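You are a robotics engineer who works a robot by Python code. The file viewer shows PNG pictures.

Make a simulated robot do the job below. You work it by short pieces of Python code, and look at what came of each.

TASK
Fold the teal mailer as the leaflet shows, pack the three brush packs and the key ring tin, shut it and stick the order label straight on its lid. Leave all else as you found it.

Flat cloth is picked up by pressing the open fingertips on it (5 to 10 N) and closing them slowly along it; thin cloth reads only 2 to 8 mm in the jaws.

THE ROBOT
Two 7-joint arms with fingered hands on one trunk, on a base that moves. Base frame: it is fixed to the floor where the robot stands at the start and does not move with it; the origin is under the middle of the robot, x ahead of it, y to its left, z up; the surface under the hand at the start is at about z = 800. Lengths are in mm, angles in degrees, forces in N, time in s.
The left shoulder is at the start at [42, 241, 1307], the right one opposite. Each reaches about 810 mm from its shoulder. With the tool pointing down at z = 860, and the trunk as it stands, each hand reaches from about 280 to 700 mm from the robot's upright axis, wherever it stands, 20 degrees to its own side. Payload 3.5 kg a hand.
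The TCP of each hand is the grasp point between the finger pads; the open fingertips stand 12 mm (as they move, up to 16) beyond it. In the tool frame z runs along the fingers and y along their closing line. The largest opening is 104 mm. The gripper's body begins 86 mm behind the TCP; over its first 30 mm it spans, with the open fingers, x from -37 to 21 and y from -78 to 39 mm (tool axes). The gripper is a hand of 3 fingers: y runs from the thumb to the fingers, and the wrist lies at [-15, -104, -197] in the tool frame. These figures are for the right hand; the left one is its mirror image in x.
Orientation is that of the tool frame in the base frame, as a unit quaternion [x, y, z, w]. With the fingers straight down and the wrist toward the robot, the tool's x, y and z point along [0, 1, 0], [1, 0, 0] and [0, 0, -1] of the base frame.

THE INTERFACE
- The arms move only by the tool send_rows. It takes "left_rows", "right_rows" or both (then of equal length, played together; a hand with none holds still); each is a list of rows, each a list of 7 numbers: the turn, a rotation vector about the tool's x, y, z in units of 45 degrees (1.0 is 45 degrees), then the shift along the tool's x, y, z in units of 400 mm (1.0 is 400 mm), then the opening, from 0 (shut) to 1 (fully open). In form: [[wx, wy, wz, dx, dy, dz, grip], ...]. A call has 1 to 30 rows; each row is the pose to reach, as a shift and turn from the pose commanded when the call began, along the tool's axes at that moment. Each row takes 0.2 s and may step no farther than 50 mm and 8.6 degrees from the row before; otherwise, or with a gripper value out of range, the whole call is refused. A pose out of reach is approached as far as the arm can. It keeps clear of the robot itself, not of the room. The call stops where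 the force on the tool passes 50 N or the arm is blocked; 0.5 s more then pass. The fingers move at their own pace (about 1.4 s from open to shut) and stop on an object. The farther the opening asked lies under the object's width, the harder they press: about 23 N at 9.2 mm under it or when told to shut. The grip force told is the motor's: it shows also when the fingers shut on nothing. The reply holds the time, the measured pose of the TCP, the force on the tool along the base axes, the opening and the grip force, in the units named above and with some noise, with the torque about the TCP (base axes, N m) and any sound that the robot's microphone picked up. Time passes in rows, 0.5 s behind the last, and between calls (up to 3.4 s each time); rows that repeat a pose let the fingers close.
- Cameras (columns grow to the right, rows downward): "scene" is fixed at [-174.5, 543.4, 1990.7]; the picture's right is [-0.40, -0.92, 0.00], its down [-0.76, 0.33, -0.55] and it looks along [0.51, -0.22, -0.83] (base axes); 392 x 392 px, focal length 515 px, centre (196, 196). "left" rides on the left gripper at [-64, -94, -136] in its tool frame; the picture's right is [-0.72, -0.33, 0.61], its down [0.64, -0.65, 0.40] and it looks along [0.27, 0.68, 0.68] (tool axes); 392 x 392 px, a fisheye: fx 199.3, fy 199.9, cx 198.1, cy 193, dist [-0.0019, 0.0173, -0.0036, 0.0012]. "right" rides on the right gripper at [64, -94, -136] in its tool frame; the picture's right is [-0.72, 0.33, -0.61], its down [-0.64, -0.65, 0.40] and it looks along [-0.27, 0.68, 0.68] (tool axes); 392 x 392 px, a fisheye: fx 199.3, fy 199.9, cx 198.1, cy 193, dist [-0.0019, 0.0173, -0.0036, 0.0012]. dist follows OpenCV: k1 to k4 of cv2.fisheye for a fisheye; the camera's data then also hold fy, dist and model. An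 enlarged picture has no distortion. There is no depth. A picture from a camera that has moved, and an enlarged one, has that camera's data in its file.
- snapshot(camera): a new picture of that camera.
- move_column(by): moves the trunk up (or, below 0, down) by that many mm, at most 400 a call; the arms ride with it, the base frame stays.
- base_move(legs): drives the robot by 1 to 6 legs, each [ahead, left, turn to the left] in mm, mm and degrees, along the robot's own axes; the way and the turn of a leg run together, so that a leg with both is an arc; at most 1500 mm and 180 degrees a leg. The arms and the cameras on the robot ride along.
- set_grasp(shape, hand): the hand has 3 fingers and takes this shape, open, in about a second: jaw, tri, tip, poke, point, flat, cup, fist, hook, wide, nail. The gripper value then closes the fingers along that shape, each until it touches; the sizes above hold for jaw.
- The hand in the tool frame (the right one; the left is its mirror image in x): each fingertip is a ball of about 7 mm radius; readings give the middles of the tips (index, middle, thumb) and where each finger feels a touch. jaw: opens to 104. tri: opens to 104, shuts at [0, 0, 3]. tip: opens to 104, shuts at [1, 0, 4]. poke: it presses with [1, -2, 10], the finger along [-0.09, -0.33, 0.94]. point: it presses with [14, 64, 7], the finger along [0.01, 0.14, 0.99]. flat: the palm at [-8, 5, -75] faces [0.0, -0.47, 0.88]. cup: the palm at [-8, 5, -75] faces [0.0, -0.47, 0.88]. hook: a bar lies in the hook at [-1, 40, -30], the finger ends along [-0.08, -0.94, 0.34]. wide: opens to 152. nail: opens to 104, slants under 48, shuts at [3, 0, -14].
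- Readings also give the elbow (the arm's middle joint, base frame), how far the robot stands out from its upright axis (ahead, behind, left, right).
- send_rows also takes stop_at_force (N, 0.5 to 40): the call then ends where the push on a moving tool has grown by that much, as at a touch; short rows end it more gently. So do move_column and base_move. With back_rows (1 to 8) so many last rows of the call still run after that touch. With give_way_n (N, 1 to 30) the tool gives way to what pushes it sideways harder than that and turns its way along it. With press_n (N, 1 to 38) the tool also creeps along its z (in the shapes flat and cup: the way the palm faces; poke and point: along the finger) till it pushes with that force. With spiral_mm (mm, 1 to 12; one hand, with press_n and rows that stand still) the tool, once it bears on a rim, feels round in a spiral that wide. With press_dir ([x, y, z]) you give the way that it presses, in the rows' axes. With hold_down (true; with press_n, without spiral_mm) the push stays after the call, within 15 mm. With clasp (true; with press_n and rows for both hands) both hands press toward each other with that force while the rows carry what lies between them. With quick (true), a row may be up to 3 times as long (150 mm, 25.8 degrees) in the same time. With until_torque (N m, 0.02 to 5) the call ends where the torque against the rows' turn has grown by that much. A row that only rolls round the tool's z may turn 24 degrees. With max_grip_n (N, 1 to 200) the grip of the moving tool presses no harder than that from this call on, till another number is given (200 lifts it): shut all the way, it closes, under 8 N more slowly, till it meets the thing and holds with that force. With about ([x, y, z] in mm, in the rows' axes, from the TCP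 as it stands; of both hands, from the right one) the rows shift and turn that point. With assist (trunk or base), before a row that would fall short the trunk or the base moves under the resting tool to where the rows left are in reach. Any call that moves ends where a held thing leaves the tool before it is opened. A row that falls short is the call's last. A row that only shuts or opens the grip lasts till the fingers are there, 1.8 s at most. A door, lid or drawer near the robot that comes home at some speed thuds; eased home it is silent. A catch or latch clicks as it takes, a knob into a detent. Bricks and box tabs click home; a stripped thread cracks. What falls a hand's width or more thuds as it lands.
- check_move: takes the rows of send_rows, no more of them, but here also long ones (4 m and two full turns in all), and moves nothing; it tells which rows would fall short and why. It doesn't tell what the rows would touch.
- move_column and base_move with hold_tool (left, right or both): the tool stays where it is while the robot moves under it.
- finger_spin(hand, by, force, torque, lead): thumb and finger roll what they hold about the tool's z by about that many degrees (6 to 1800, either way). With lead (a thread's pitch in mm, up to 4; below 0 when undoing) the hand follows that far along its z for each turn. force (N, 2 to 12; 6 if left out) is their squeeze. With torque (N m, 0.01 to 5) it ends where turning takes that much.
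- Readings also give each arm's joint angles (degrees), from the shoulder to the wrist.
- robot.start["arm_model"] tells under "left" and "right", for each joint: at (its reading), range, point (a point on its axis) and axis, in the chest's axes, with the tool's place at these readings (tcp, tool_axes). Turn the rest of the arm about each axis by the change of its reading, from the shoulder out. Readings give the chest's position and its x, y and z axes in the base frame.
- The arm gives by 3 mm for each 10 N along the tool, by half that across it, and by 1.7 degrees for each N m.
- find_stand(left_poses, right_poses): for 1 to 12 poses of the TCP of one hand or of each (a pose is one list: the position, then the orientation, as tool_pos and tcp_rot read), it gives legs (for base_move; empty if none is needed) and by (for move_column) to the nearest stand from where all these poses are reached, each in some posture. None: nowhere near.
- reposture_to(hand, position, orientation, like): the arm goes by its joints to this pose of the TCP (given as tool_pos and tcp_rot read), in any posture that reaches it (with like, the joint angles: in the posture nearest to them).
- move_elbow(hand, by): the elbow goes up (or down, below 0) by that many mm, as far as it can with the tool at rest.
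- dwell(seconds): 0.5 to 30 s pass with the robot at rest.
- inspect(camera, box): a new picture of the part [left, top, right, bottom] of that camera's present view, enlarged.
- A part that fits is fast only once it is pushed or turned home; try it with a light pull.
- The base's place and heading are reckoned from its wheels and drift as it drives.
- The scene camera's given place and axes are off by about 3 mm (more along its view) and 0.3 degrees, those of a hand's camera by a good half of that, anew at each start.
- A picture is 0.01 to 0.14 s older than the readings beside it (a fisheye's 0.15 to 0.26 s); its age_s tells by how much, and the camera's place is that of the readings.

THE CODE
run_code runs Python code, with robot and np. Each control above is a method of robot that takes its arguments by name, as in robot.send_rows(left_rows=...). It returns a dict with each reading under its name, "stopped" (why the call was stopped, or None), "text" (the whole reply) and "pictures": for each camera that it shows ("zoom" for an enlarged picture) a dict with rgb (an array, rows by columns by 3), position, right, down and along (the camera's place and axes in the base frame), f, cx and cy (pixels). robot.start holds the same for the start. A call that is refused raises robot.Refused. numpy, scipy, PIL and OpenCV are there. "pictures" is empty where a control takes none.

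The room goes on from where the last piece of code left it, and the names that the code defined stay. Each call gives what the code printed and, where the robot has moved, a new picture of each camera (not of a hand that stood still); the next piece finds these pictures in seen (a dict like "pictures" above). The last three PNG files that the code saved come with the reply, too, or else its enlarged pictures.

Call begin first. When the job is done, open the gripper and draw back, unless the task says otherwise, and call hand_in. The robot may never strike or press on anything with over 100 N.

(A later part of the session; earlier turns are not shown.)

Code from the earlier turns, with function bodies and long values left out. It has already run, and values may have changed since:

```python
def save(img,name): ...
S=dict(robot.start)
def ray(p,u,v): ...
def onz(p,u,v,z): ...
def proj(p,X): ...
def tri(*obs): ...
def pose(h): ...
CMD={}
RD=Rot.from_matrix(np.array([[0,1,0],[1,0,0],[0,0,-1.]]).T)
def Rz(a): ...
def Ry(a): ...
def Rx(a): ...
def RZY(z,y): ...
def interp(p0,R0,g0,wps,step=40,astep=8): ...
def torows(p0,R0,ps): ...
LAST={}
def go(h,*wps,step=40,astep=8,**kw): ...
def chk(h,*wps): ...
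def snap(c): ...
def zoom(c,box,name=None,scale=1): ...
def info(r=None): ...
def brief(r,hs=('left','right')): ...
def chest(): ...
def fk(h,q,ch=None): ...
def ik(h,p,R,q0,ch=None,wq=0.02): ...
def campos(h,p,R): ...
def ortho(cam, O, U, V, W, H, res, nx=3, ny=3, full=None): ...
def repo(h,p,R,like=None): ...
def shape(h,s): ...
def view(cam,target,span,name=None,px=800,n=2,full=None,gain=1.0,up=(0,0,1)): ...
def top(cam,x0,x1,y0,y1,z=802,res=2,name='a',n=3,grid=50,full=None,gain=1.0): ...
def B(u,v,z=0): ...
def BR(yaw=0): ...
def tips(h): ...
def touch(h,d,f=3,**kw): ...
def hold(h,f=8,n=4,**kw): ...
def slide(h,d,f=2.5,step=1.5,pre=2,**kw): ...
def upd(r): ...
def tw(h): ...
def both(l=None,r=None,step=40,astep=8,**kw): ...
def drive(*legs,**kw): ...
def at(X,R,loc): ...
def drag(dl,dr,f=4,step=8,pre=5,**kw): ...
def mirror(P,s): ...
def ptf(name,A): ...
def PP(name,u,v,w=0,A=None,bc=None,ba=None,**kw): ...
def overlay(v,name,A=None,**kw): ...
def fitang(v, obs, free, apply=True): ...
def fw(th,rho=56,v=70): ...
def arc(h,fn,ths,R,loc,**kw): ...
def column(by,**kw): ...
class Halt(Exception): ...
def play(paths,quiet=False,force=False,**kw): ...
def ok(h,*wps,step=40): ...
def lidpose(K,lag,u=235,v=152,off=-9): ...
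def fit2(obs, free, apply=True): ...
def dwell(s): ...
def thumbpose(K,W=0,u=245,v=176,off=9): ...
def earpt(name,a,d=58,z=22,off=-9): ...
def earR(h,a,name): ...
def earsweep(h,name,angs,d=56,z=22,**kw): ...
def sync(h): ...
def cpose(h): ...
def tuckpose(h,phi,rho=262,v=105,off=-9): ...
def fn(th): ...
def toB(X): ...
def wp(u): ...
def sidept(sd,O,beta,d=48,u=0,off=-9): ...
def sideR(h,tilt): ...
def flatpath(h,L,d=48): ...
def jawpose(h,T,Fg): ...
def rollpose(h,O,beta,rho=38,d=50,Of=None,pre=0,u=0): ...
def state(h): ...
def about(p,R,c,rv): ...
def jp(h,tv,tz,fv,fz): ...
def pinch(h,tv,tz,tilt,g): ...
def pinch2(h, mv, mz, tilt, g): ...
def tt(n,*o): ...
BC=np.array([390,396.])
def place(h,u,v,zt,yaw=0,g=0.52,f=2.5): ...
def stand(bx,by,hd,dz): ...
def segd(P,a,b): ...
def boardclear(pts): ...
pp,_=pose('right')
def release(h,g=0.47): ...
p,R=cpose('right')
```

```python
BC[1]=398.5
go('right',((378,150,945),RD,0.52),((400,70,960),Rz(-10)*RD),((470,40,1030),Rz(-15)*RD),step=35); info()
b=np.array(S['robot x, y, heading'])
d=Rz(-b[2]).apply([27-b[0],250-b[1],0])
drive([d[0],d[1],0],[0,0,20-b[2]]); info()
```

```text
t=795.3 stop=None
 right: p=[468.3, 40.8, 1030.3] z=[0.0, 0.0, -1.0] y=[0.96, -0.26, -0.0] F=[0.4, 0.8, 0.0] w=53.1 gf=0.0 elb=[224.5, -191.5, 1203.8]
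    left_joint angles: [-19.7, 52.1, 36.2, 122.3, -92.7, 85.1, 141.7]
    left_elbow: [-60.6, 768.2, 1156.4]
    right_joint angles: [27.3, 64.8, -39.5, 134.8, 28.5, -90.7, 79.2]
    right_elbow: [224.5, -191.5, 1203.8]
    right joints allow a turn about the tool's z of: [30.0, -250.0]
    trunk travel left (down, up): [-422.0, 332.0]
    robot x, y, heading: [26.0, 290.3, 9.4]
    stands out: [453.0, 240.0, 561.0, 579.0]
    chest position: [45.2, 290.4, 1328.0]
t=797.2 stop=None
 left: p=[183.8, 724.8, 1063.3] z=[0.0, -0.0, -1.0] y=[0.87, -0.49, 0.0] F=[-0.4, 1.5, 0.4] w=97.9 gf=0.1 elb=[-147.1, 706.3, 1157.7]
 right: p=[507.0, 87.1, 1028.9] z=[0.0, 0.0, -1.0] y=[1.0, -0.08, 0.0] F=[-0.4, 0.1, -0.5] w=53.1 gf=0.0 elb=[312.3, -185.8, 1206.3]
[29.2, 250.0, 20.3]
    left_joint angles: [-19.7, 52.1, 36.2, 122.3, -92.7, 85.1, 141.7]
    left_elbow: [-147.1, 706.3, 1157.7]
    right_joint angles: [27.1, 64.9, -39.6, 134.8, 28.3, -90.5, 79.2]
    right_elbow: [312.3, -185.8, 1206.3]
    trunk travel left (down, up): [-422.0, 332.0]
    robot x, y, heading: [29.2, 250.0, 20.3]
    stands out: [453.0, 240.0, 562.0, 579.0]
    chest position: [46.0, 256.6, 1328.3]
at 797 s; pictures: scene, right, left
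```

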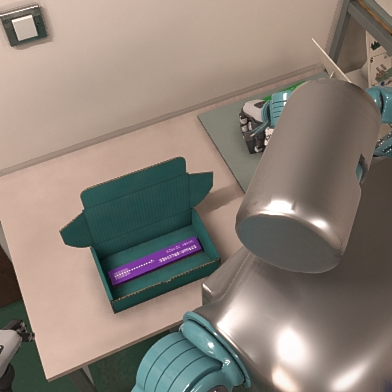

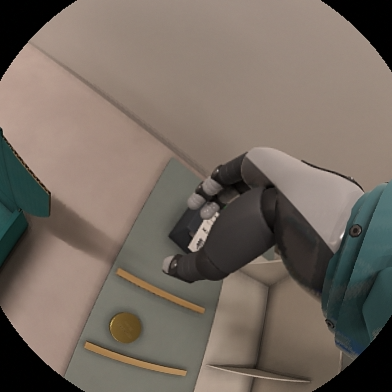

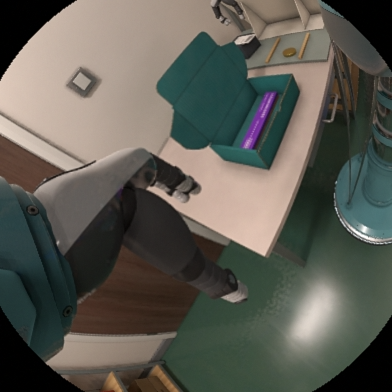

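```python
go('right',((735,40,1030),Rz(5.5)*RD),step=35); info()
print(robot.move_elbow(hand='right',by=-100)['right_elbow']); CMD.clear()
column(-110); info()
top('right',640,860,-300,60,z=823,res=2.6,name='a')
```

```text
t=801.2 stop=None
 right: p=[734.7, 42.2, 1031.3] z=[-0.0, -0.0, -1.0] y=[1.0, 0.1, -0.0] F=[0.4, 0.1, -0.1] w=53.1 gf=0.0 elb=[383.0, -107.0, 1203.6]
    left_joint angles: [-19.7, 52.1, 36.2, 122.3, -92.7, 85.1, 141.7]
    left_elbow: [-147.1, 706.3, 1157.7]
    right_joint angles: [51.1, 49.6, -38.9, 75.0, 43.6, -65.2, 28.8]
    right_elbow: [383.0, -107.0, 1203.6]
    right joints allow a turn about the tool's z of: [90.0, -60.0]
    trunk travel left (down, up): [-422.0, 332.0]
    robot x, y, heading: [29.1, 250.0, 20.4]
    stands out: [654.0, 240.0, 561.0, 532.0]
    chest position: [45.7, 256.1, 1328.3]
[373.3, -16.8, 1128.1]
t=804.5 stop=None
 left: p=[182.8, 724.2, 954.4] z=[0.01, -0.0, -1.0] y=[0.87, -0.49, 0.01] F=[0.1, -0.1, 0.2] w=97.9 gf=0.1 elb=[-143.3, 699.3, 1047.8]
 right: p=[734.5, 41.1, 923.2] z=[-0.0, -0.0, -1.0] y=[1.0, 0.1, -0.0] F=[0.1, 0.1, -0.4] w=53.1 gf=0.0 elb=[380.7, -29.3, 1012.6]
[67.1, 264.0, 1218.6]
    left_joint angles: [-21.8, 49.7, 42.4, 126.1, -91.4, 86.0, 141.0]
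    left_elbow: [-143.3, 699.3, 1047.8]
    right_joint angles: [40.0, 28.0, 3.5, 82.7, 19.4, -81.5, 6.5]
    right_elbow: [380.7, -29.3, 1012.6]
    trunk travel left (down, up): [-312.0, 442.0]
    robot x, y, heading: [29.1, 250.0, 20.4]
    stands out: [654.0, 240.0, 558.0, 478.0]
    chest position: [67.1, 264.0, 1218.6]
at 805 s; pictures: scene, right, left, a.png
```

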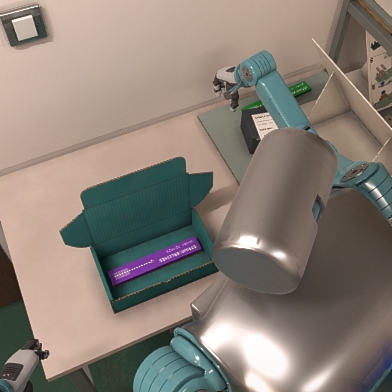

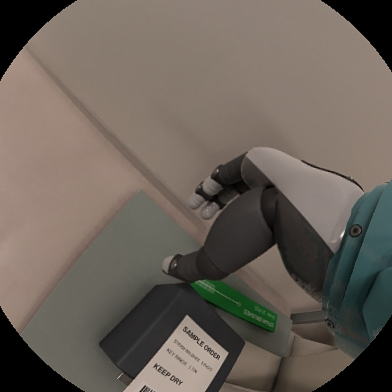

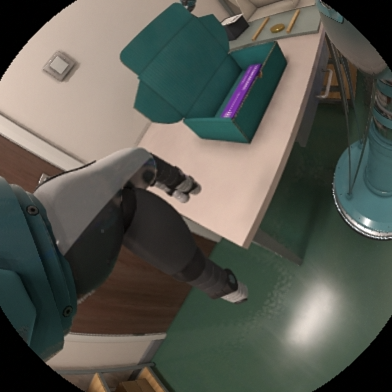

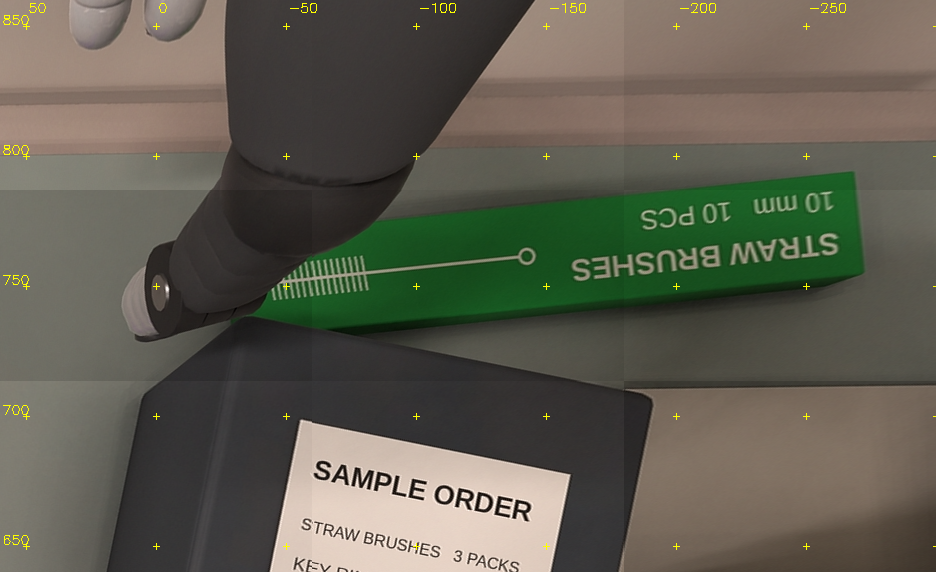

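```python
R=Rz(5.8)*RD
print(ok('right',((756,-50,905),R),((758,-108,890),),((758,-108,823),)))
go('right',((756,-50,905),R,0.5),step=20); 
go('right',((758,-95,885),R),step=12,stop_at_force=4); info()
v=view('scene',(640,-130,1000),420,'a')
v=view('right',(730,-100,840),220,'b')
```

```text
ok
t=808.6 stop=None
 right: p=[757.1, -49.9, 902.4] z=[-0.0, -0.0, -1.0] y=[1.0, 0.1, -0.0] F=[-0.8, -0.5, -0.5] w=52.0 gf=0.0 elb=[383.9, -64.1, 1028.4]
t=811.0 stop=None
 right: p=[758.0, -93.8, 884.6] z=[0.0, 0.0, -1.0] y=[0.99, 0.1, 0.0] F=[-0.4, -0.2, -0.7] w=52.0 gf=0.1 elb=[382.8, -77.8, 1037.9]
    left_joint angles: [-21.8, 49.7, 42.3, 125.9, -91.4, 86.0, 140.9]
    left_elbow: [-146.6, 700.0, 1047.8]
    right_joint angles: [41.2, 38.0, 11.0, 60.5, 31.8, -68.0, -12.6]
    right_elbow: [382.8, -77.8, 1037.9]
    right joints allow a turn about the tool's z of: [90.0, -30.0]
    trunk travel left (down, up): [-312.0, 442.0]
    robot x, y, heading: [29.2, 250.0, 20.4]
    stands out: [629.0, 240.0, 558.0, 621.0]
    chest position: [67.6, 264.1, 1218.4]
at 812 s; pictures: scene, right, a.png, b.png
```

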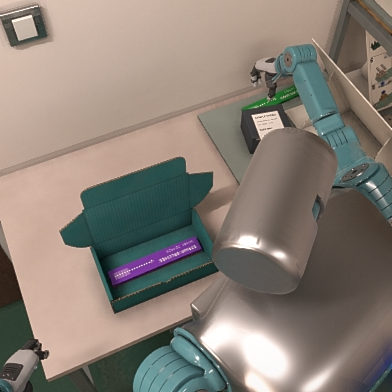

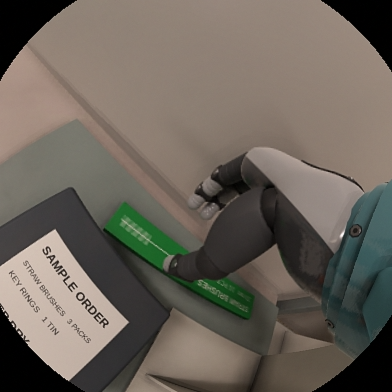

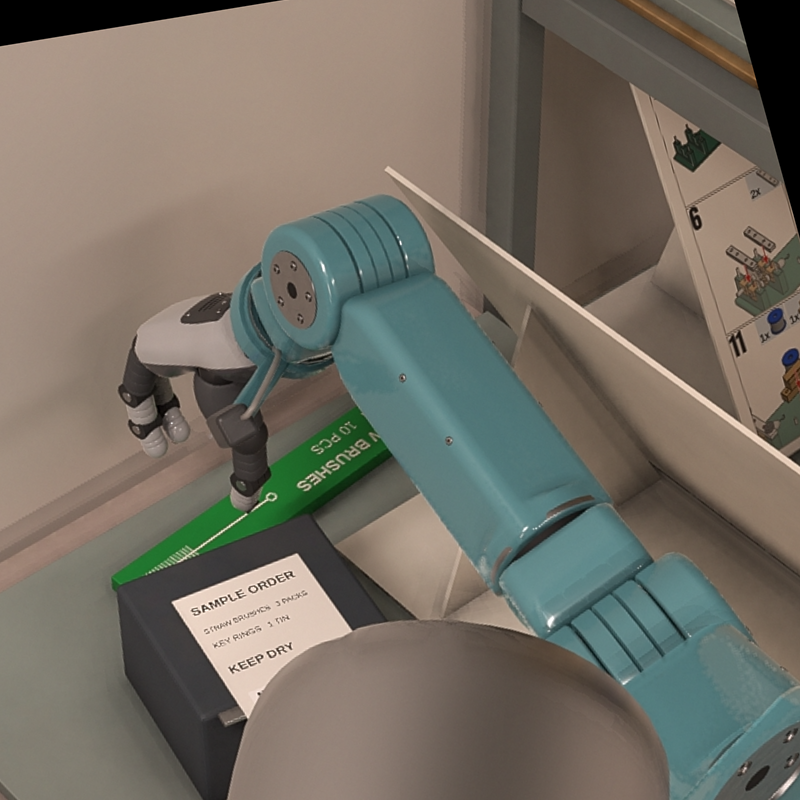

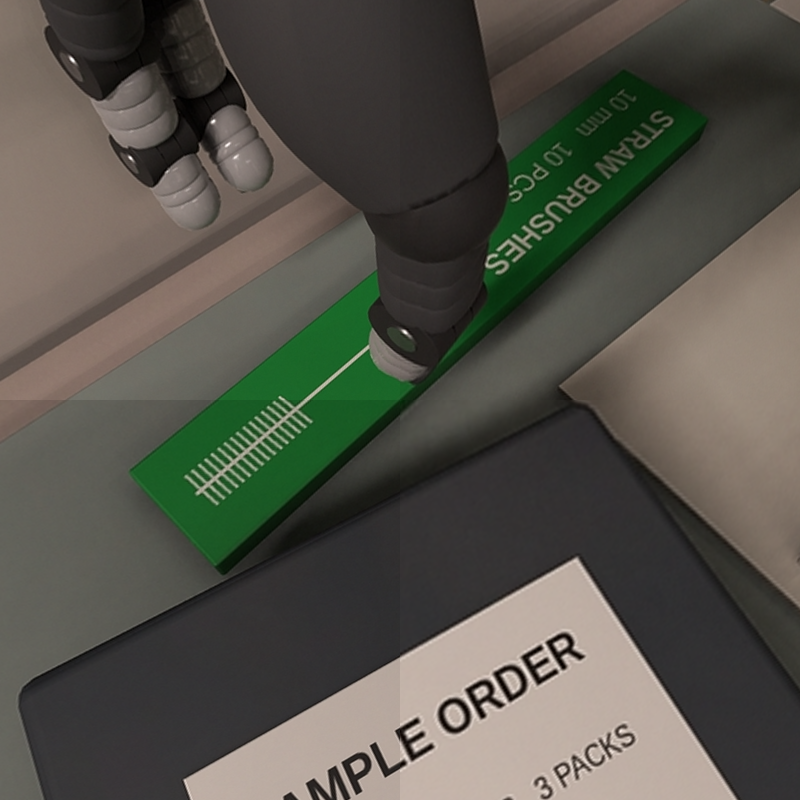

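```python
top('right',690,830,-290,-10,z=823,res=3.4,name='a')
R=Rz(5.8)*RD
go('right',((758,-100,850),R),((759,-116,834),R),step=8,stop_at_force=4); 
if LAST['r']['stopped']: raise Halt('touch')
touch('right',(0,0,-14),2.5); print(tips('right').round(1)); info()
```

```text
t=817.5 stop=None
 right: p=[758.8, -115.9, 833.3] z=[-0.0, 0.0, -1.0] y=[0.99, 0.1, 0.0] F=[0.0, 0.0, 0.9] w=52.0 gf=0.2 elb=[382.7, -73.3, 1038.7]
t=818.9 stop=stopped in row 3 (right hand): the force on the tool changed by as much as was asked; the commanded pose now lies on the row's line, as far along as the tool got
 right: p=[758.3, -116.2, 823.9] z=[-0.0, 0.0, -1.0] y=[0.99, 0.1, 0.0] F=[-0.2, -0.2, 1.3] w=52.1 gf=0.1 elb=[383.5, -73.1, 1041.4]
[[ 790.6 -106.9  819. ]
 [ 792.3 -123.3  819.7]
 [ 724.1 -119.3  820.7]]
    left_joint angles: [-21.8, 49.7, 42.3, 125.9, -91.4, 86.0, 140.9]
    left_elbow: [-146.6, 700.0, 1047.8]
    right_joint angles: [42.3, 37.3, 11.3, 46.1, 34.5, -56.7, -21.3]
    right_elbow: [383.5, -73.1, 1041.4]
    right joints allow a turn about the tool's z of: [80.0, -20.0]
    trunk travel left (down, up): [-312.0, 442.0]
    robot x, y, heading: [29.1, 250.0, 20.4]
    stands out: [622.0, 240.0, 558.0, 643.0]
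    chest position: [67.4, 264.3, 1218.4]
at 819 s; pictures: scene, right, a.png
```

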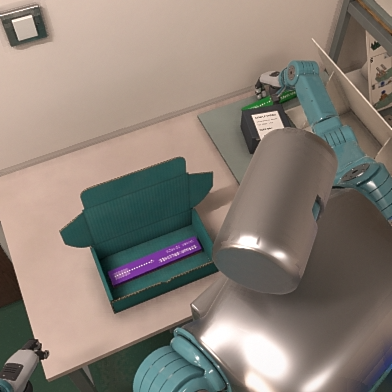

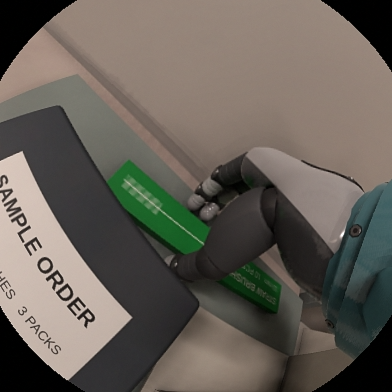

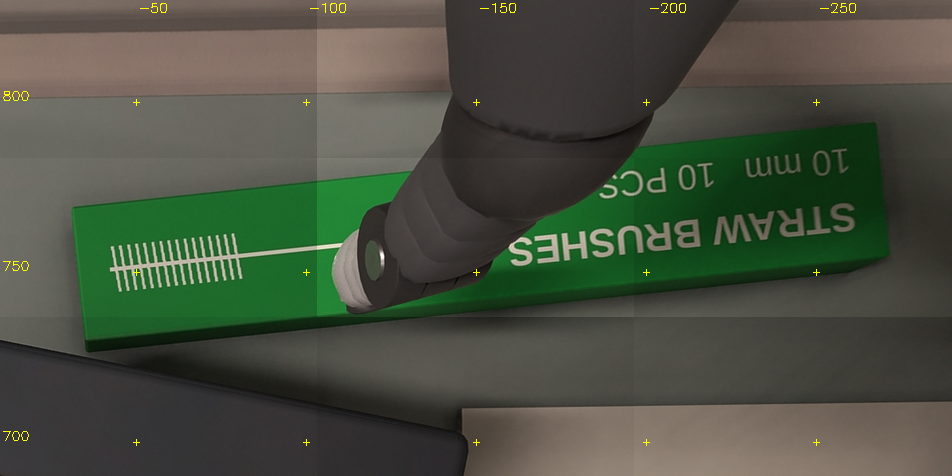

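```python
p,R=pose('right'); p=p+[0,0,0.7]; R=Rz(5.9)*RD
go('right',(p,R,0.42),(p,R,0.42),quiet=True)
go('right',(p,R,0.0),(p,R,0.0),(p,R,0.0),max_grip_n=13); print(tips('right').round(1), S['right_touch'])
go('right',(p+[0,1,12],),step=4); print(S['right_touch'])
v=view('right',(760,-150,835),260,'b')
```

```text
t=823.2 stop=None
 right: p=[758.9, -115.6, 824.9] z=[-0.0, 0.0, -1.0] y=[0.99, 0.1, 0.0] F=[0.3, 0.1, 0.5] w=34.8 gf=12.9 elb=[384.0, -76.1, 1038.9]
[[ 782.2 -106.8  820.9]
 [ 784.6 -123.9  820.8]
 [ 733.6 -117.3  822.2]] [[5.6, 20.1, 4.2], [-10.6, 20.7, 4.6], [-0.3, -19.9, 3.7]]
t=824.3 stop=None
 right: p=[757.9, -115.6, 836.8] z=[0.0, 0.0, -1.0] y=[0.99, 0.1, 0.0] F=[0.4, 0.3, 0.2] w=34.5 gf=13.2 elb=[384.0, -77.1, 1041.4]
[[5.4, 20.0, 3.8], [-11.1, 19.3, 4.1], [1.1, -20.1, 2.0]]
at 825 s; pictures: scene, right, b.png
```

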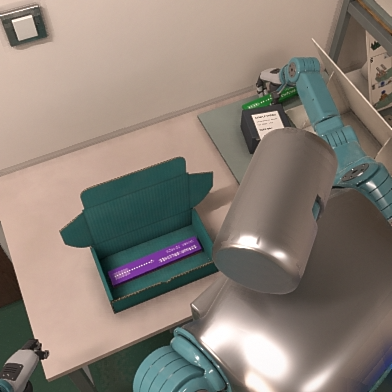

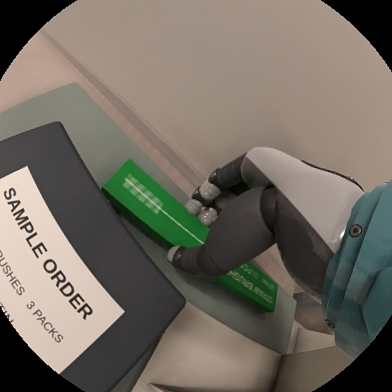

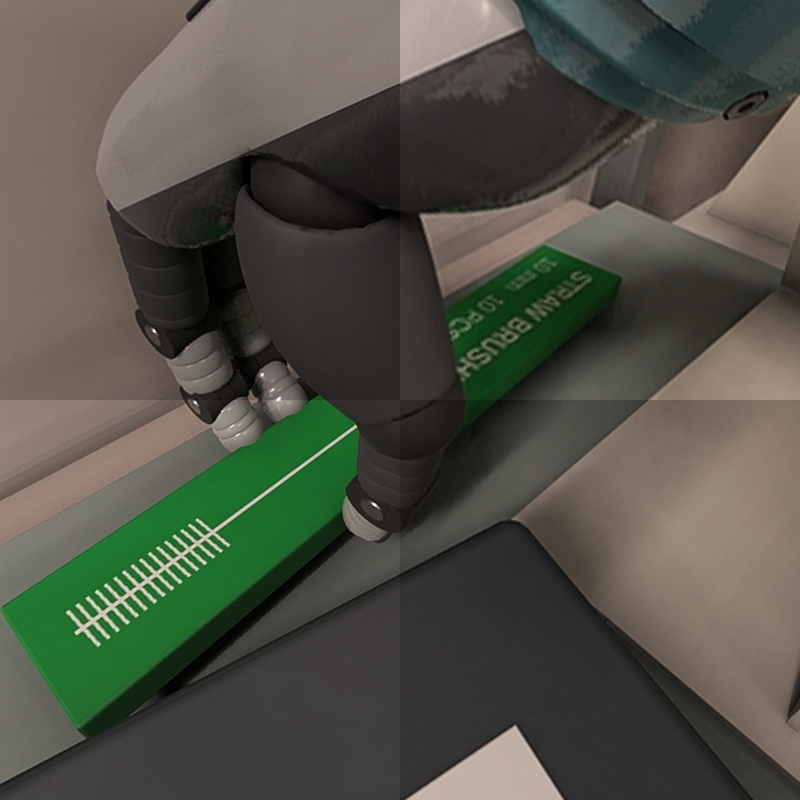

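```python
go('right',((760,-95,870),),((760,-60,905),),((750,10,920),),((700,60,920),),step=15); info()
column(100)
b=np.array(S['robot x, y, heading'])
d=Rz(-b[2]).apply([0-b[0],320-b[1],0])
drive([d[0],d[1],0],[0,0,8-b[2]]); info()
```

```text
t=830.5 stop=None
 right: p=[699.5, 60.9, 920.2] z=[0.01, 0.0, -1.0] y=[0.99, 0.1, 0.01] F=[0.1, -0.7, -0.6] w=35.0 gf=13.5 elb=[358.1, -33.5, 989.6]
    left_joint angles: [-21.8, 49.7, 42.3, 125.9, -91.4, 86.0, 140.9]
    left_elbow: [-146.6, 700.0, 1047.8]
    right_joint angles: [33.9, 27.2, 3.3, 93.9, 18.8, -85.7, 11.3]
    right_elbow: [358.1, -33.5, 989.6]
    right joints allow a turn about the tool's z of: [120.0, -90.0]
    trunk travel left (down, up): [-312.0, 442.0]
    robot x, y, heading: [29.1, 250.0, 20.4]
    stands out: [624.0, 240.0, 558.0, 452.0]
    chest position: [67.5, 264.2, 1218.5]
t=832.3 stop=None
 left: p=[183.3, 724.4, 1051.7] z=[0.01, -0.0, -1.0] y=[0.87, -0.49, 0.01] F=[0.5, 0.1, 0.0] w=97.9 gf=0.1 elb=[-147.6, 703.1, 1151.0]
 right: p=[701.1, 59.9, 1019.4] z=[0.0, 0.0, -1.0] y=[0.99, 0.1, 0.0] F=[-0.4, 0.0, -1.3] w=35.0 gf=12.7 elb=[354.6, -36.0, 1101.5]
[46.6, 254.7, 1317.8]
t=834.3 stop=None
 left: p=[254.7, 747.9, 1054.0] z=[0.0, -0.0, -1.0] y=[0.74, -0.67, 0.0] F=[0.0, -0.1, -0.2] w=97.9 gf=0.0 elb=[-74.3, 803.6, 1150.1]
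 right: p=[614.5, -11.6, 1019.8] z=[-0.0, -0.0, -1.0] y=[0.99, -0.12, 0.0] F=[-0.6, 0.4, -0.3] w=35.0 gf=13.4 elb=[253.5, -28.2, 1102.1]
[-0.4, 314.8, 8.0]
    left_joint angles: [-20.4, 52.4, 36.7, 122.6, -92.4, 84.5, 141.7]
    left_elbow: [-74.3, 803.6, 1150.1]
    right_joint angles: [34.7, 27.4, 0.0, 87.4, 18.7, -83.0, 11.4]
    right_elbow: [253.5, -28.2, 1102.1]
    trunk travel left (down, up): [-412.0, 342.0]
    robot x, y, heading: [-0.4, 314.8, 8.0]
    stands out: [624.0, 240.0, 561.0, 451.0]
    chest position: [20.0, 319.8, 1318.0]
at 834 s; pictures: scene, right, left
```

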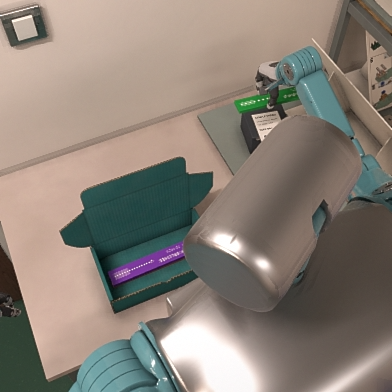

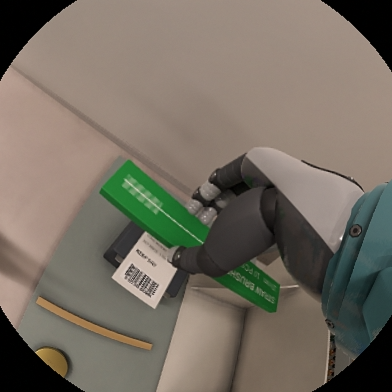

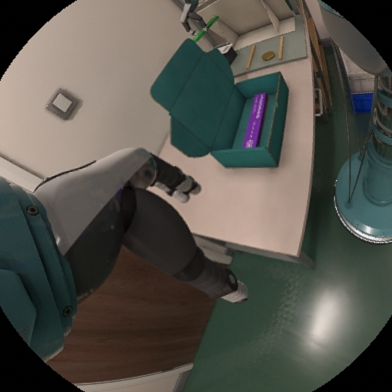

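```python
go('right',((570,75,975),Rz(-5)*RD),((470,85,935),Rz(-5)*RD),((385,90,925),RD),((378,200,925),RD),((385,434,915),RD),step=25,astep=5); info()
top('right',290,490,240,560,z=827.5,res=3,name='a')
pp,_=pose('right')
top('right',290,490,240,560,z=pp[2]-1,res=3,name='b')
```

```text
t=842.5 stop=None
 right: p=[385.1, 435.5, 916.9] z=[-0.0, 0.0, -1.0] y=[1.0, 0.0, -0.0] F=[-0.1, 0.3, -1.0] w=35.1 gf=13.1 elb=[191.7, 159.5, 1051.6]
    left_joint angles: [-20.4, 52.3, 36.8, 122.6, -92.4, 84.5, 141.7]
    left_elbow: [-74.3, 803.6, 1150.1]
    right_joint angles: [26.0, -6.8, -59.7, 92.3, -17.7, -94.9, 64.7]
    right_elbow: [191.7, 159.5, 1051.6]
    right joints allow a turn about the tool's z of: [0.0, -170.0]
    trunk travel left (down, up): [-412.0, 342.0]
    robot x, y, heading: [-0.4, 314.9, 8.0]
    stands out: [460.0, 240.0, 562.0, 299.0]
    chest position: [18.1, 320.8, 1317.1]
at 844 s; pictures: scene, right, a.png, b.png
```

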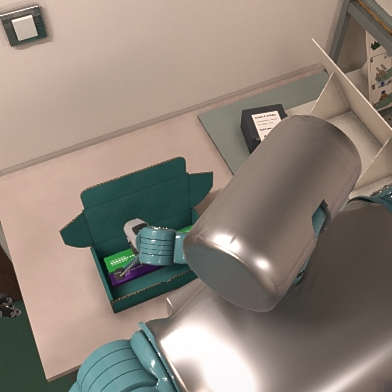

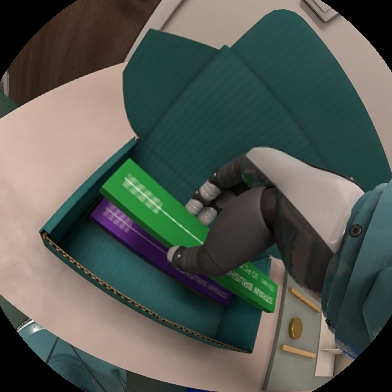

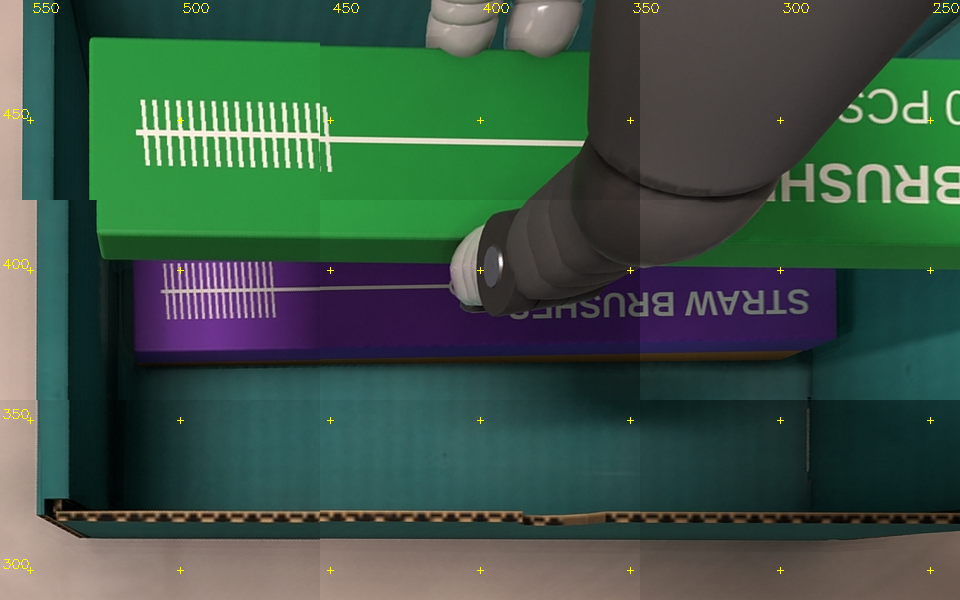

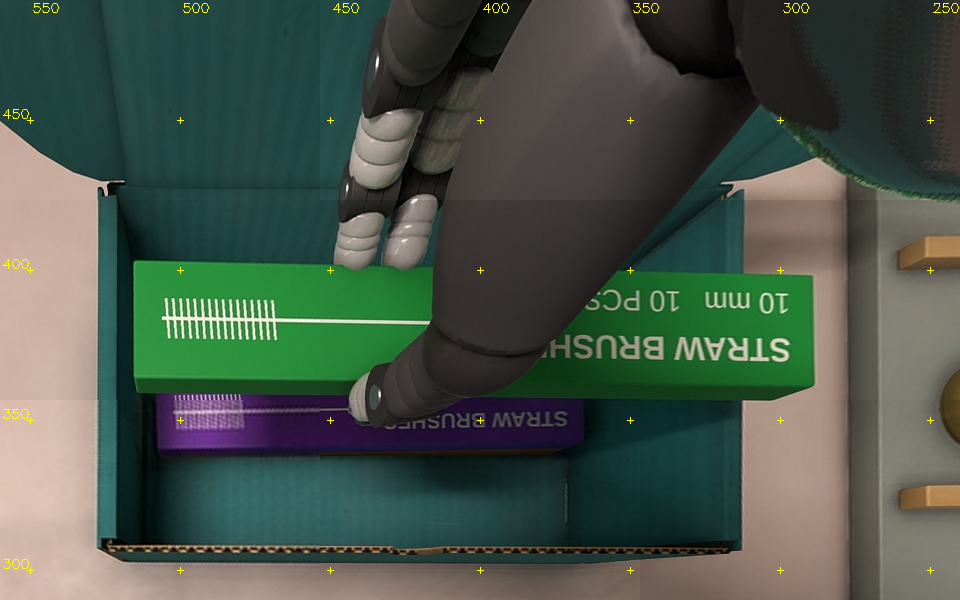

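```python
p=place('right',6,38.3,842,yaw=0)
release('right')
go('right',(B(-10,-20,140),RD),quiet=True)
top('right',290,490,240,560,z=839.5,res=3,name='a')
v=view('left',B(0,0,50),380,'b')
```

```text
t=849.2 stop=None
 right: p=[395.4, 436.6, 854.8] z=[-0.0, 0.0, -1.0] y=[1.0, 0.0, -0.0] F=[0.2, -0.8, 0.0] w=34.2 gf=12.9 elb=[228.4, 150.0, 1066.2]
t=850.4 stop=None
 right: p=[394.1, 437.4, 839.3] z=[0.0, -0.0, -1.0] y=[1.0, 0.0, 0.0] F=[-0.6, -0.5, -0.7] w=34.2 gf=13.1 elb=[246.0, 148.2, 1071.3]
at 856 s; pictures: scene, right, a.png, b.png
```

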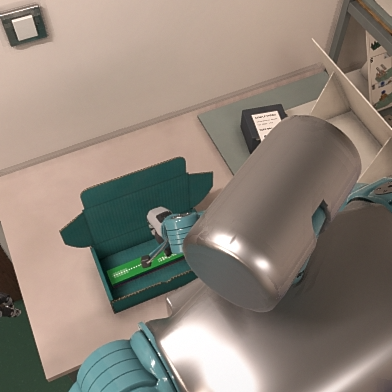

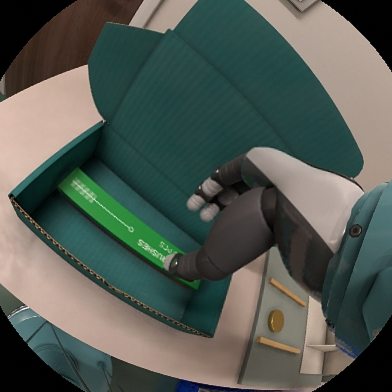

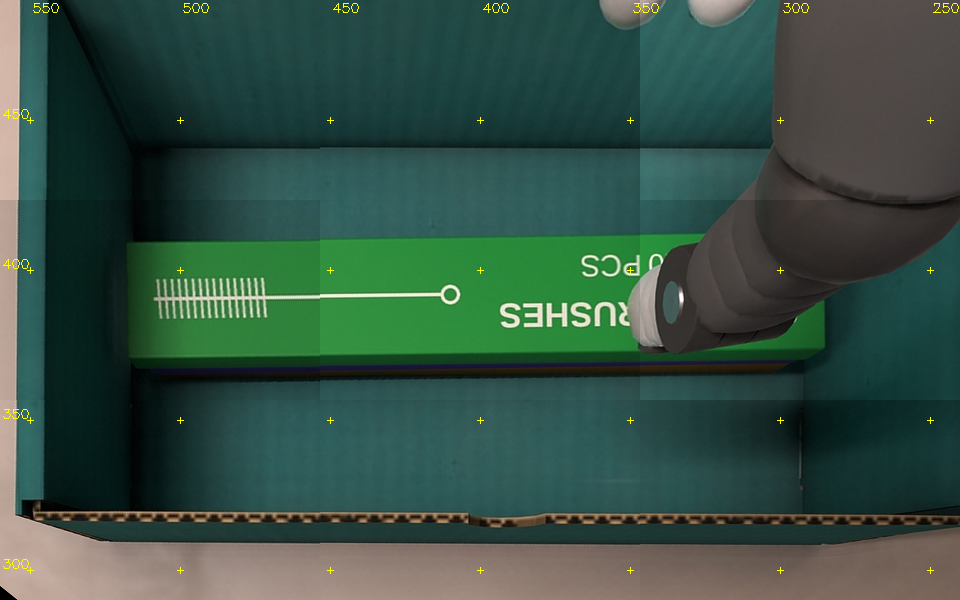

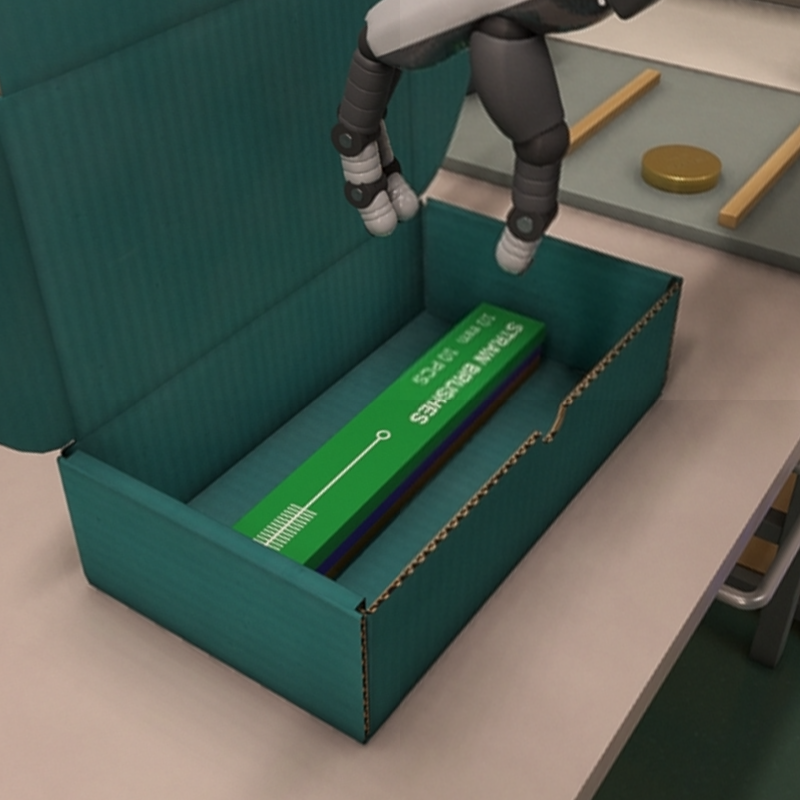

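```python
go('right',((378,150,940),RD,0.68),((395,60,915),Rz(-35)*RD),((403,31,890),Rz(-60)*RD),step=30); info()
top('right',330,510,-60,120,z=823,res=4.5,name='a')
```

```text
t=861.9 stop=None
 right: p=[402.9, 30.4, 890.8] z=[0.0, 0.0, -1.0] y=[0.5, -0.87, 0.0] F=[0.4, -0.3, 0.5] w=70.7 gf=0.1 elb=[192.9, -123.4, 1132.9]
    left_joint angles: [-20.4, 52.4, 36.9, 122.7, -92.3, 84.6, 141.7]
    left_elbow: [-72.6, 800.5, 1147.8]
    right_joint angles: [26.6, 52.2, -57.7, 117.2, 15.5, -104.7, 121.3]
    right_elbow: [192.9, -123.4, 1132.9]
    right joints allow a turn about the tool's z of: [50.0, -90.0]
    trunk travel left (down, up): [-412.0, 342.0]
    robot x, y, heading: [-0.4, 314.8, 8.0]
    stands out: [398.0, 240.0, 562.0, 537.0]
    chest position: [19.6, 321.0, 1317.1]
at 862 s; pictures: scene, right, a.png
```

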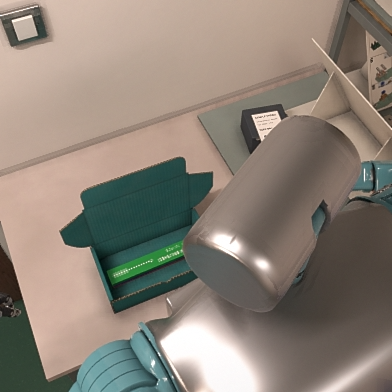

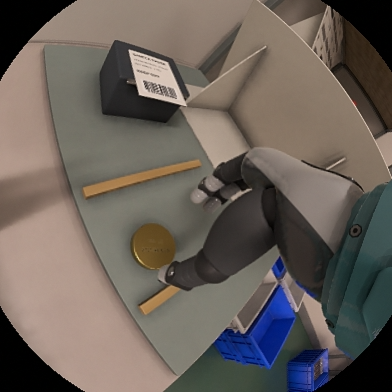

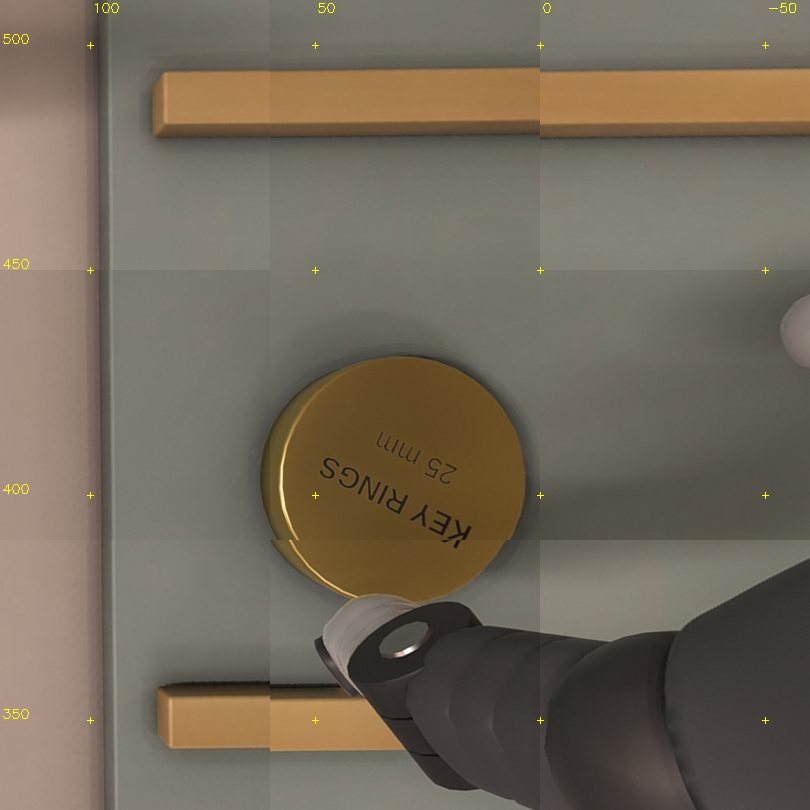

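```python
R=Rz(-60)*RD
go('right',((404.6,31,850),R),((404.6,31,834),R),step=15,quiet=True)
touch('right',(0,0,-14),2.5); print(tips('right').round(1))
p,_=pose('right'); p=np.array([404.6,31,p[2]+0.7])
go('right',(p,R,0.57),(p,R,0.57),quiet=True)
go('right',(p,R,0.0),(p,R,0.0),(p,R,0.0),max_grip_n=10); print(tips('right').round(1), S['right_touch'])
go('right',(p+[0,0,14],),step=4); print(S['right_touch'])
v=view('right',pose('right')[0],140,'b',n=1)
```

```text
t=866.7 stop=stopped in row 2 (right hand): the force on the tool changed by as much as was asked; the commanded pose now lies on the row's line, as far along as the tool got
 right: p=[404.7, 29.6, 836.2] z=[0.01, -0.01, -1.0] y=[0.5, -0.87, 0.01] F=[-1.2, -0.1, 2.0] w=71.4 gf=0.1 elb=[189.8, -106.9, 1114.6]
[[431.1  -4.2 832.7]
 [416.4 -13.4 833. ]
 [382.6  67.8 833. ]]
t=870.7 stop=None
 right: p=[403.9, 32.8, 835.9] z=[-0.01, 0.01, -1.0] y=[0.5, -0.87, -0.01] F=[-0.2, 0.7, 0.6] w=0.0 gf=9.9 elb=[189.8, -106.3, 1114.2]
[[411.   32.1 831.1]
 [396.8  24.3 832.7]
 [402.1  35.  834.2]] None
t=872.0 stop=None
 right: p=[404.8, 33.1, 850.9] z=[-0.01, 0.01, -1.0] y=[0.5, -0.87, -0.01] F=[0.6, 0.1, 0.5] w=0.0 gf=9.7 elb=[191.4, -112.7, 1118.8]
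None
at 873 s; pictures: scene, right, b.png
```

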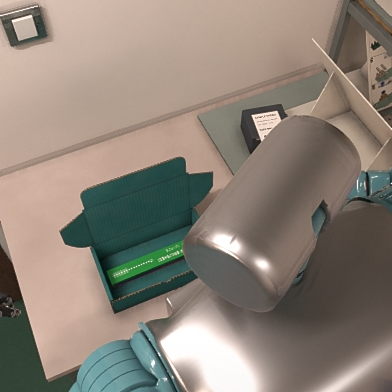

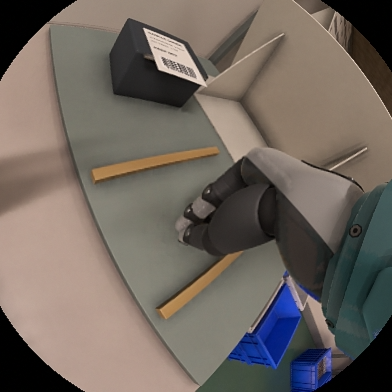

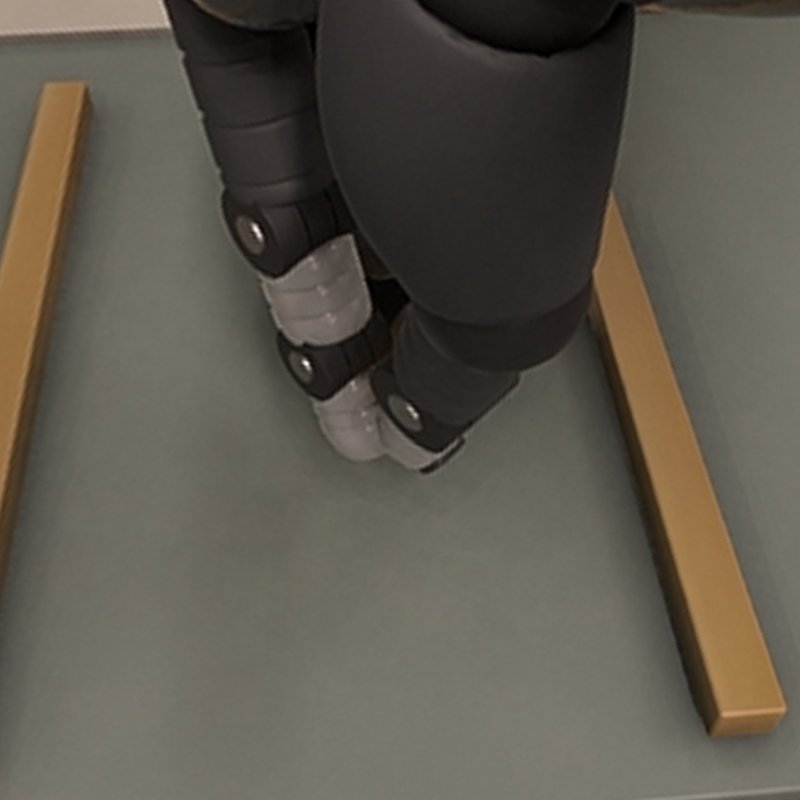

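```python
go('right',((404,31,905),Rz(-60)*RD),step=20,quiet=True)
go('right',((404,31,905),Rz(-60)*RD,0.85),((404,31,905),),((404,31,905),),((404,31,905),)); 
top('right',330,510,-60,120,z=823,res=4.5,name='a')
v=view('left',(403,30,820),220,'b',n=1)
```

```text
t=877.1 stop=None
 right: p=[404.0, 32.2, 903.3] z=[-0.01, 0.01, -1.0] y=[0.5, -0.87, -0.01] F=[0.1, 0.1, -0.3] w=89.9 gf=0.0 elb=[195.9, -122.4, 1133.7]
at 879 s; pictures: scene, right, a.png, b.png
```

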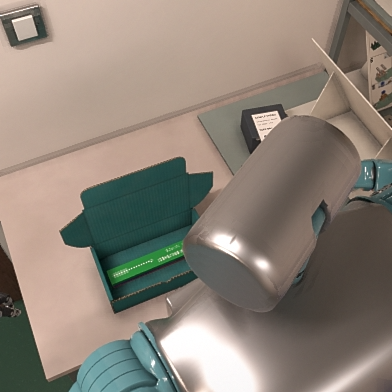

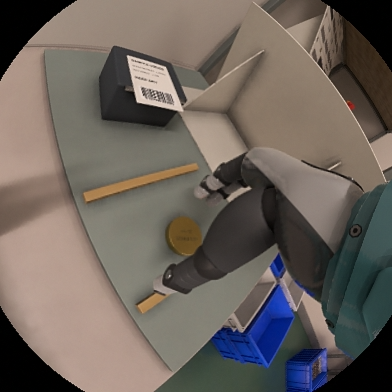

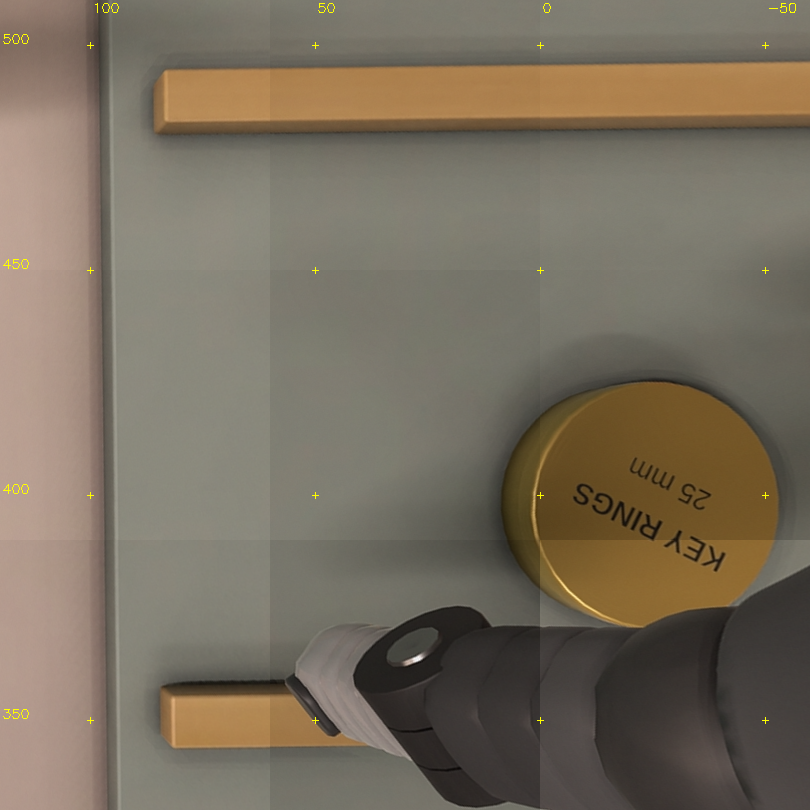

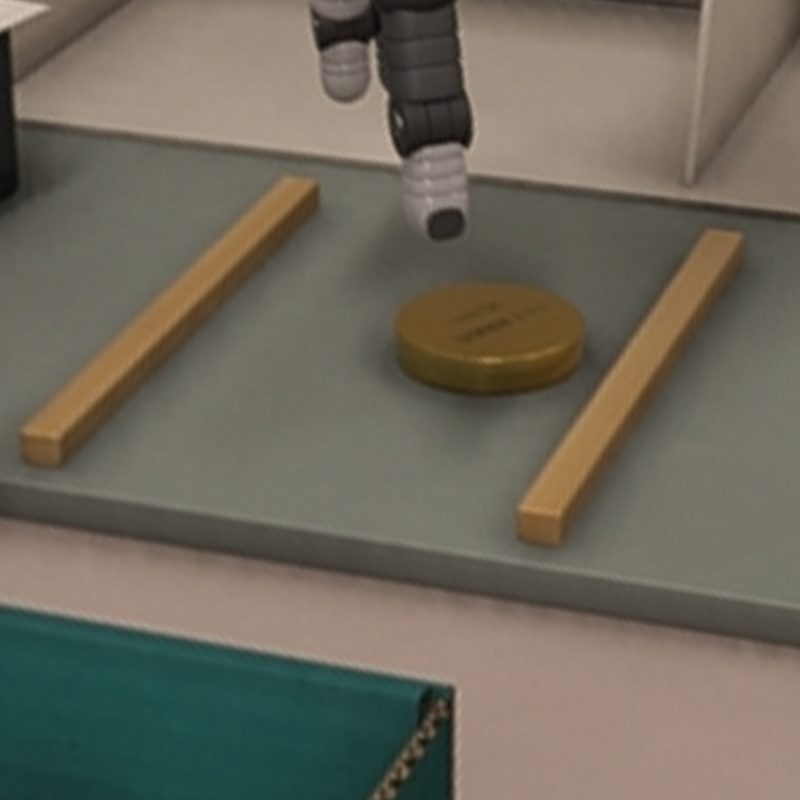

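```python
CMD.clear()
R=Rz(-65)*RD
go('right',((399.5,-25,880),R,0.7),step=20,quiet=True)
go('right',((399.5,-25,842),R),step=15,stop_at_force=3); print(tips('right').round(1)); info()
top('right',330,510,-110,70,z=823,res=4.5,name='a')
```

```text
t=883.9 stop=None
 right: p=[400.2, -24.5, 840.8] z=[-0.01, -0.0, -1.0] y=[0.42, -0.91, -0.0] F=[-0.3, 1.1, -0.4] w=75.3 gf=0.1 elb=[175.8, -138.1, 1135.2]
[[424.2 -62.  836.3]
 [409.2 -69.3 836.5]
 [381.9  15.5 838.4]]
    left_joint angles: [-20.4, 52.4, 36.9, 122.7, -92.3, 84.6, 141.7]
    left_elbow: [-72.6, 800.5, 1147.8]
    right_joint angles: [20.2, 55.2, -54.9, 107.8, 14.6, -93.4, 123.0]
    right_elbow: [175.8, -138.1, 1135.2]
    right joints allow a turn about the tool's z of: [70.0, -90.0]
    trunk travel left (down, up): [-412.0, 343.0]
    robot x, y, heading: [-0.4, 314.8, 8.0]
    stands out: [399.0, 240.0, 562.0, 550.0]
    chest position: [19.7, 321.0, 1317.1]
at 884 s; pictures: scene, right, a.png
```

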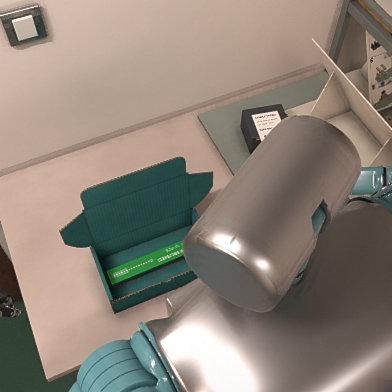

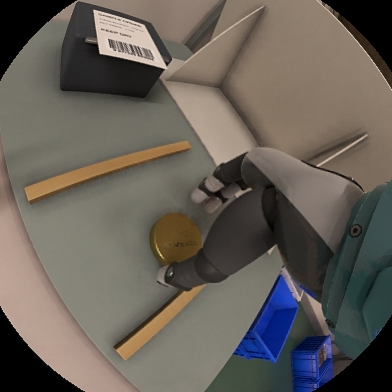

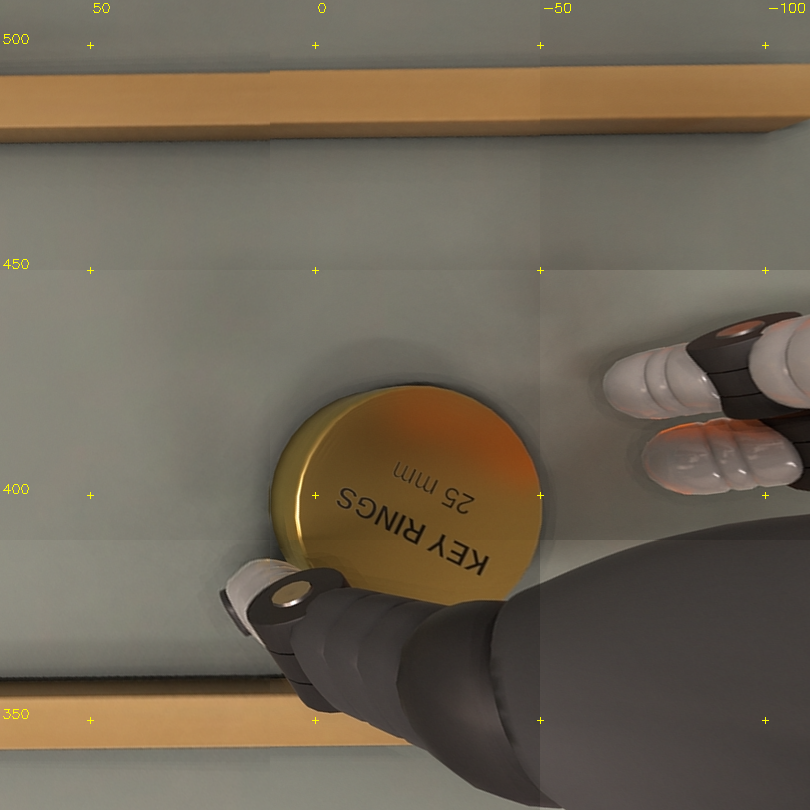

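```python
R=Rz(-65)*RD
go('right',((398,-23.2,836),R),step=6,quiet=True)
touch('right',(0,0,-15),2.5); print(tips('right').round(1))
p,_=pose('right')
if p[2]>828: raise Halt('too high')
p=p+[0,0,0.7]
go('right',(p,R,0.58),(p,R,0.58),quiet=True)
go('right',(p,R,0.0),(p,R,0.0),(p,R,0.0),max_grip_n=10); print(tips('right').round(1), S['right_touch'])
go('right',(p+[0,0,14],),step=4); print(S['right_touch'])
v=view('right',pose('right')[0],140,'b',n=1)
```

```text
t=888.6 stop=stopped in row 3 (right hand): the force on the tool changed by as much as was asked; the commanded pose now lies on the row's line, as far along as the tool got
 right: p=[398.2, -22.9, 824.4] z=[-0.01, -0.0, -1.0] y=[0.42, -0.91, 0.0] F=[0.2, -0.7, 1.2] w=75.3 gf=0.0 elb=[175.6, -131.1, 1130.5]
[[422.2 -60.5 820. ]
 [407.2 -67.7 820.2]
 [379.9  17.1 821.9]]
t=890.9 stop=None
 right: p=[397.4, -23.7, 824.5] z=[0.0, 0.0, -1.0] y=[0.43, -0.9, -0.0] F=[0.1, 0.4, 0.3] w=46.5 gf=10.0 elb=[171.1, -135.0, 1129.9]
[[415.8 -47.8 820.2]
 [399.8 -55.3 820.5]
 [383.1   5.7 821.1]] [[4.8, 24.6, 5.3], [-9.2, 24.7, 5.3], [0.5, -28.8, 4.7]]
t=892.2 stop=None
 right: p=[397.3, -23.6, 838.8] z=[0.0, 0.0, -1.0] y=[0.43, -0.9, -0.0] F=[0.0, -0.4, 0.8] w=46.2 gf=10.2 elb=[169.7, -133.8, 1135.5]
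[[4.9, 24.7, 4.7], [-9.3, 25.1, 4.4], [-0.2, -27.3, 4.2]]
at 893 s; pictures: scene, right, b.png
```

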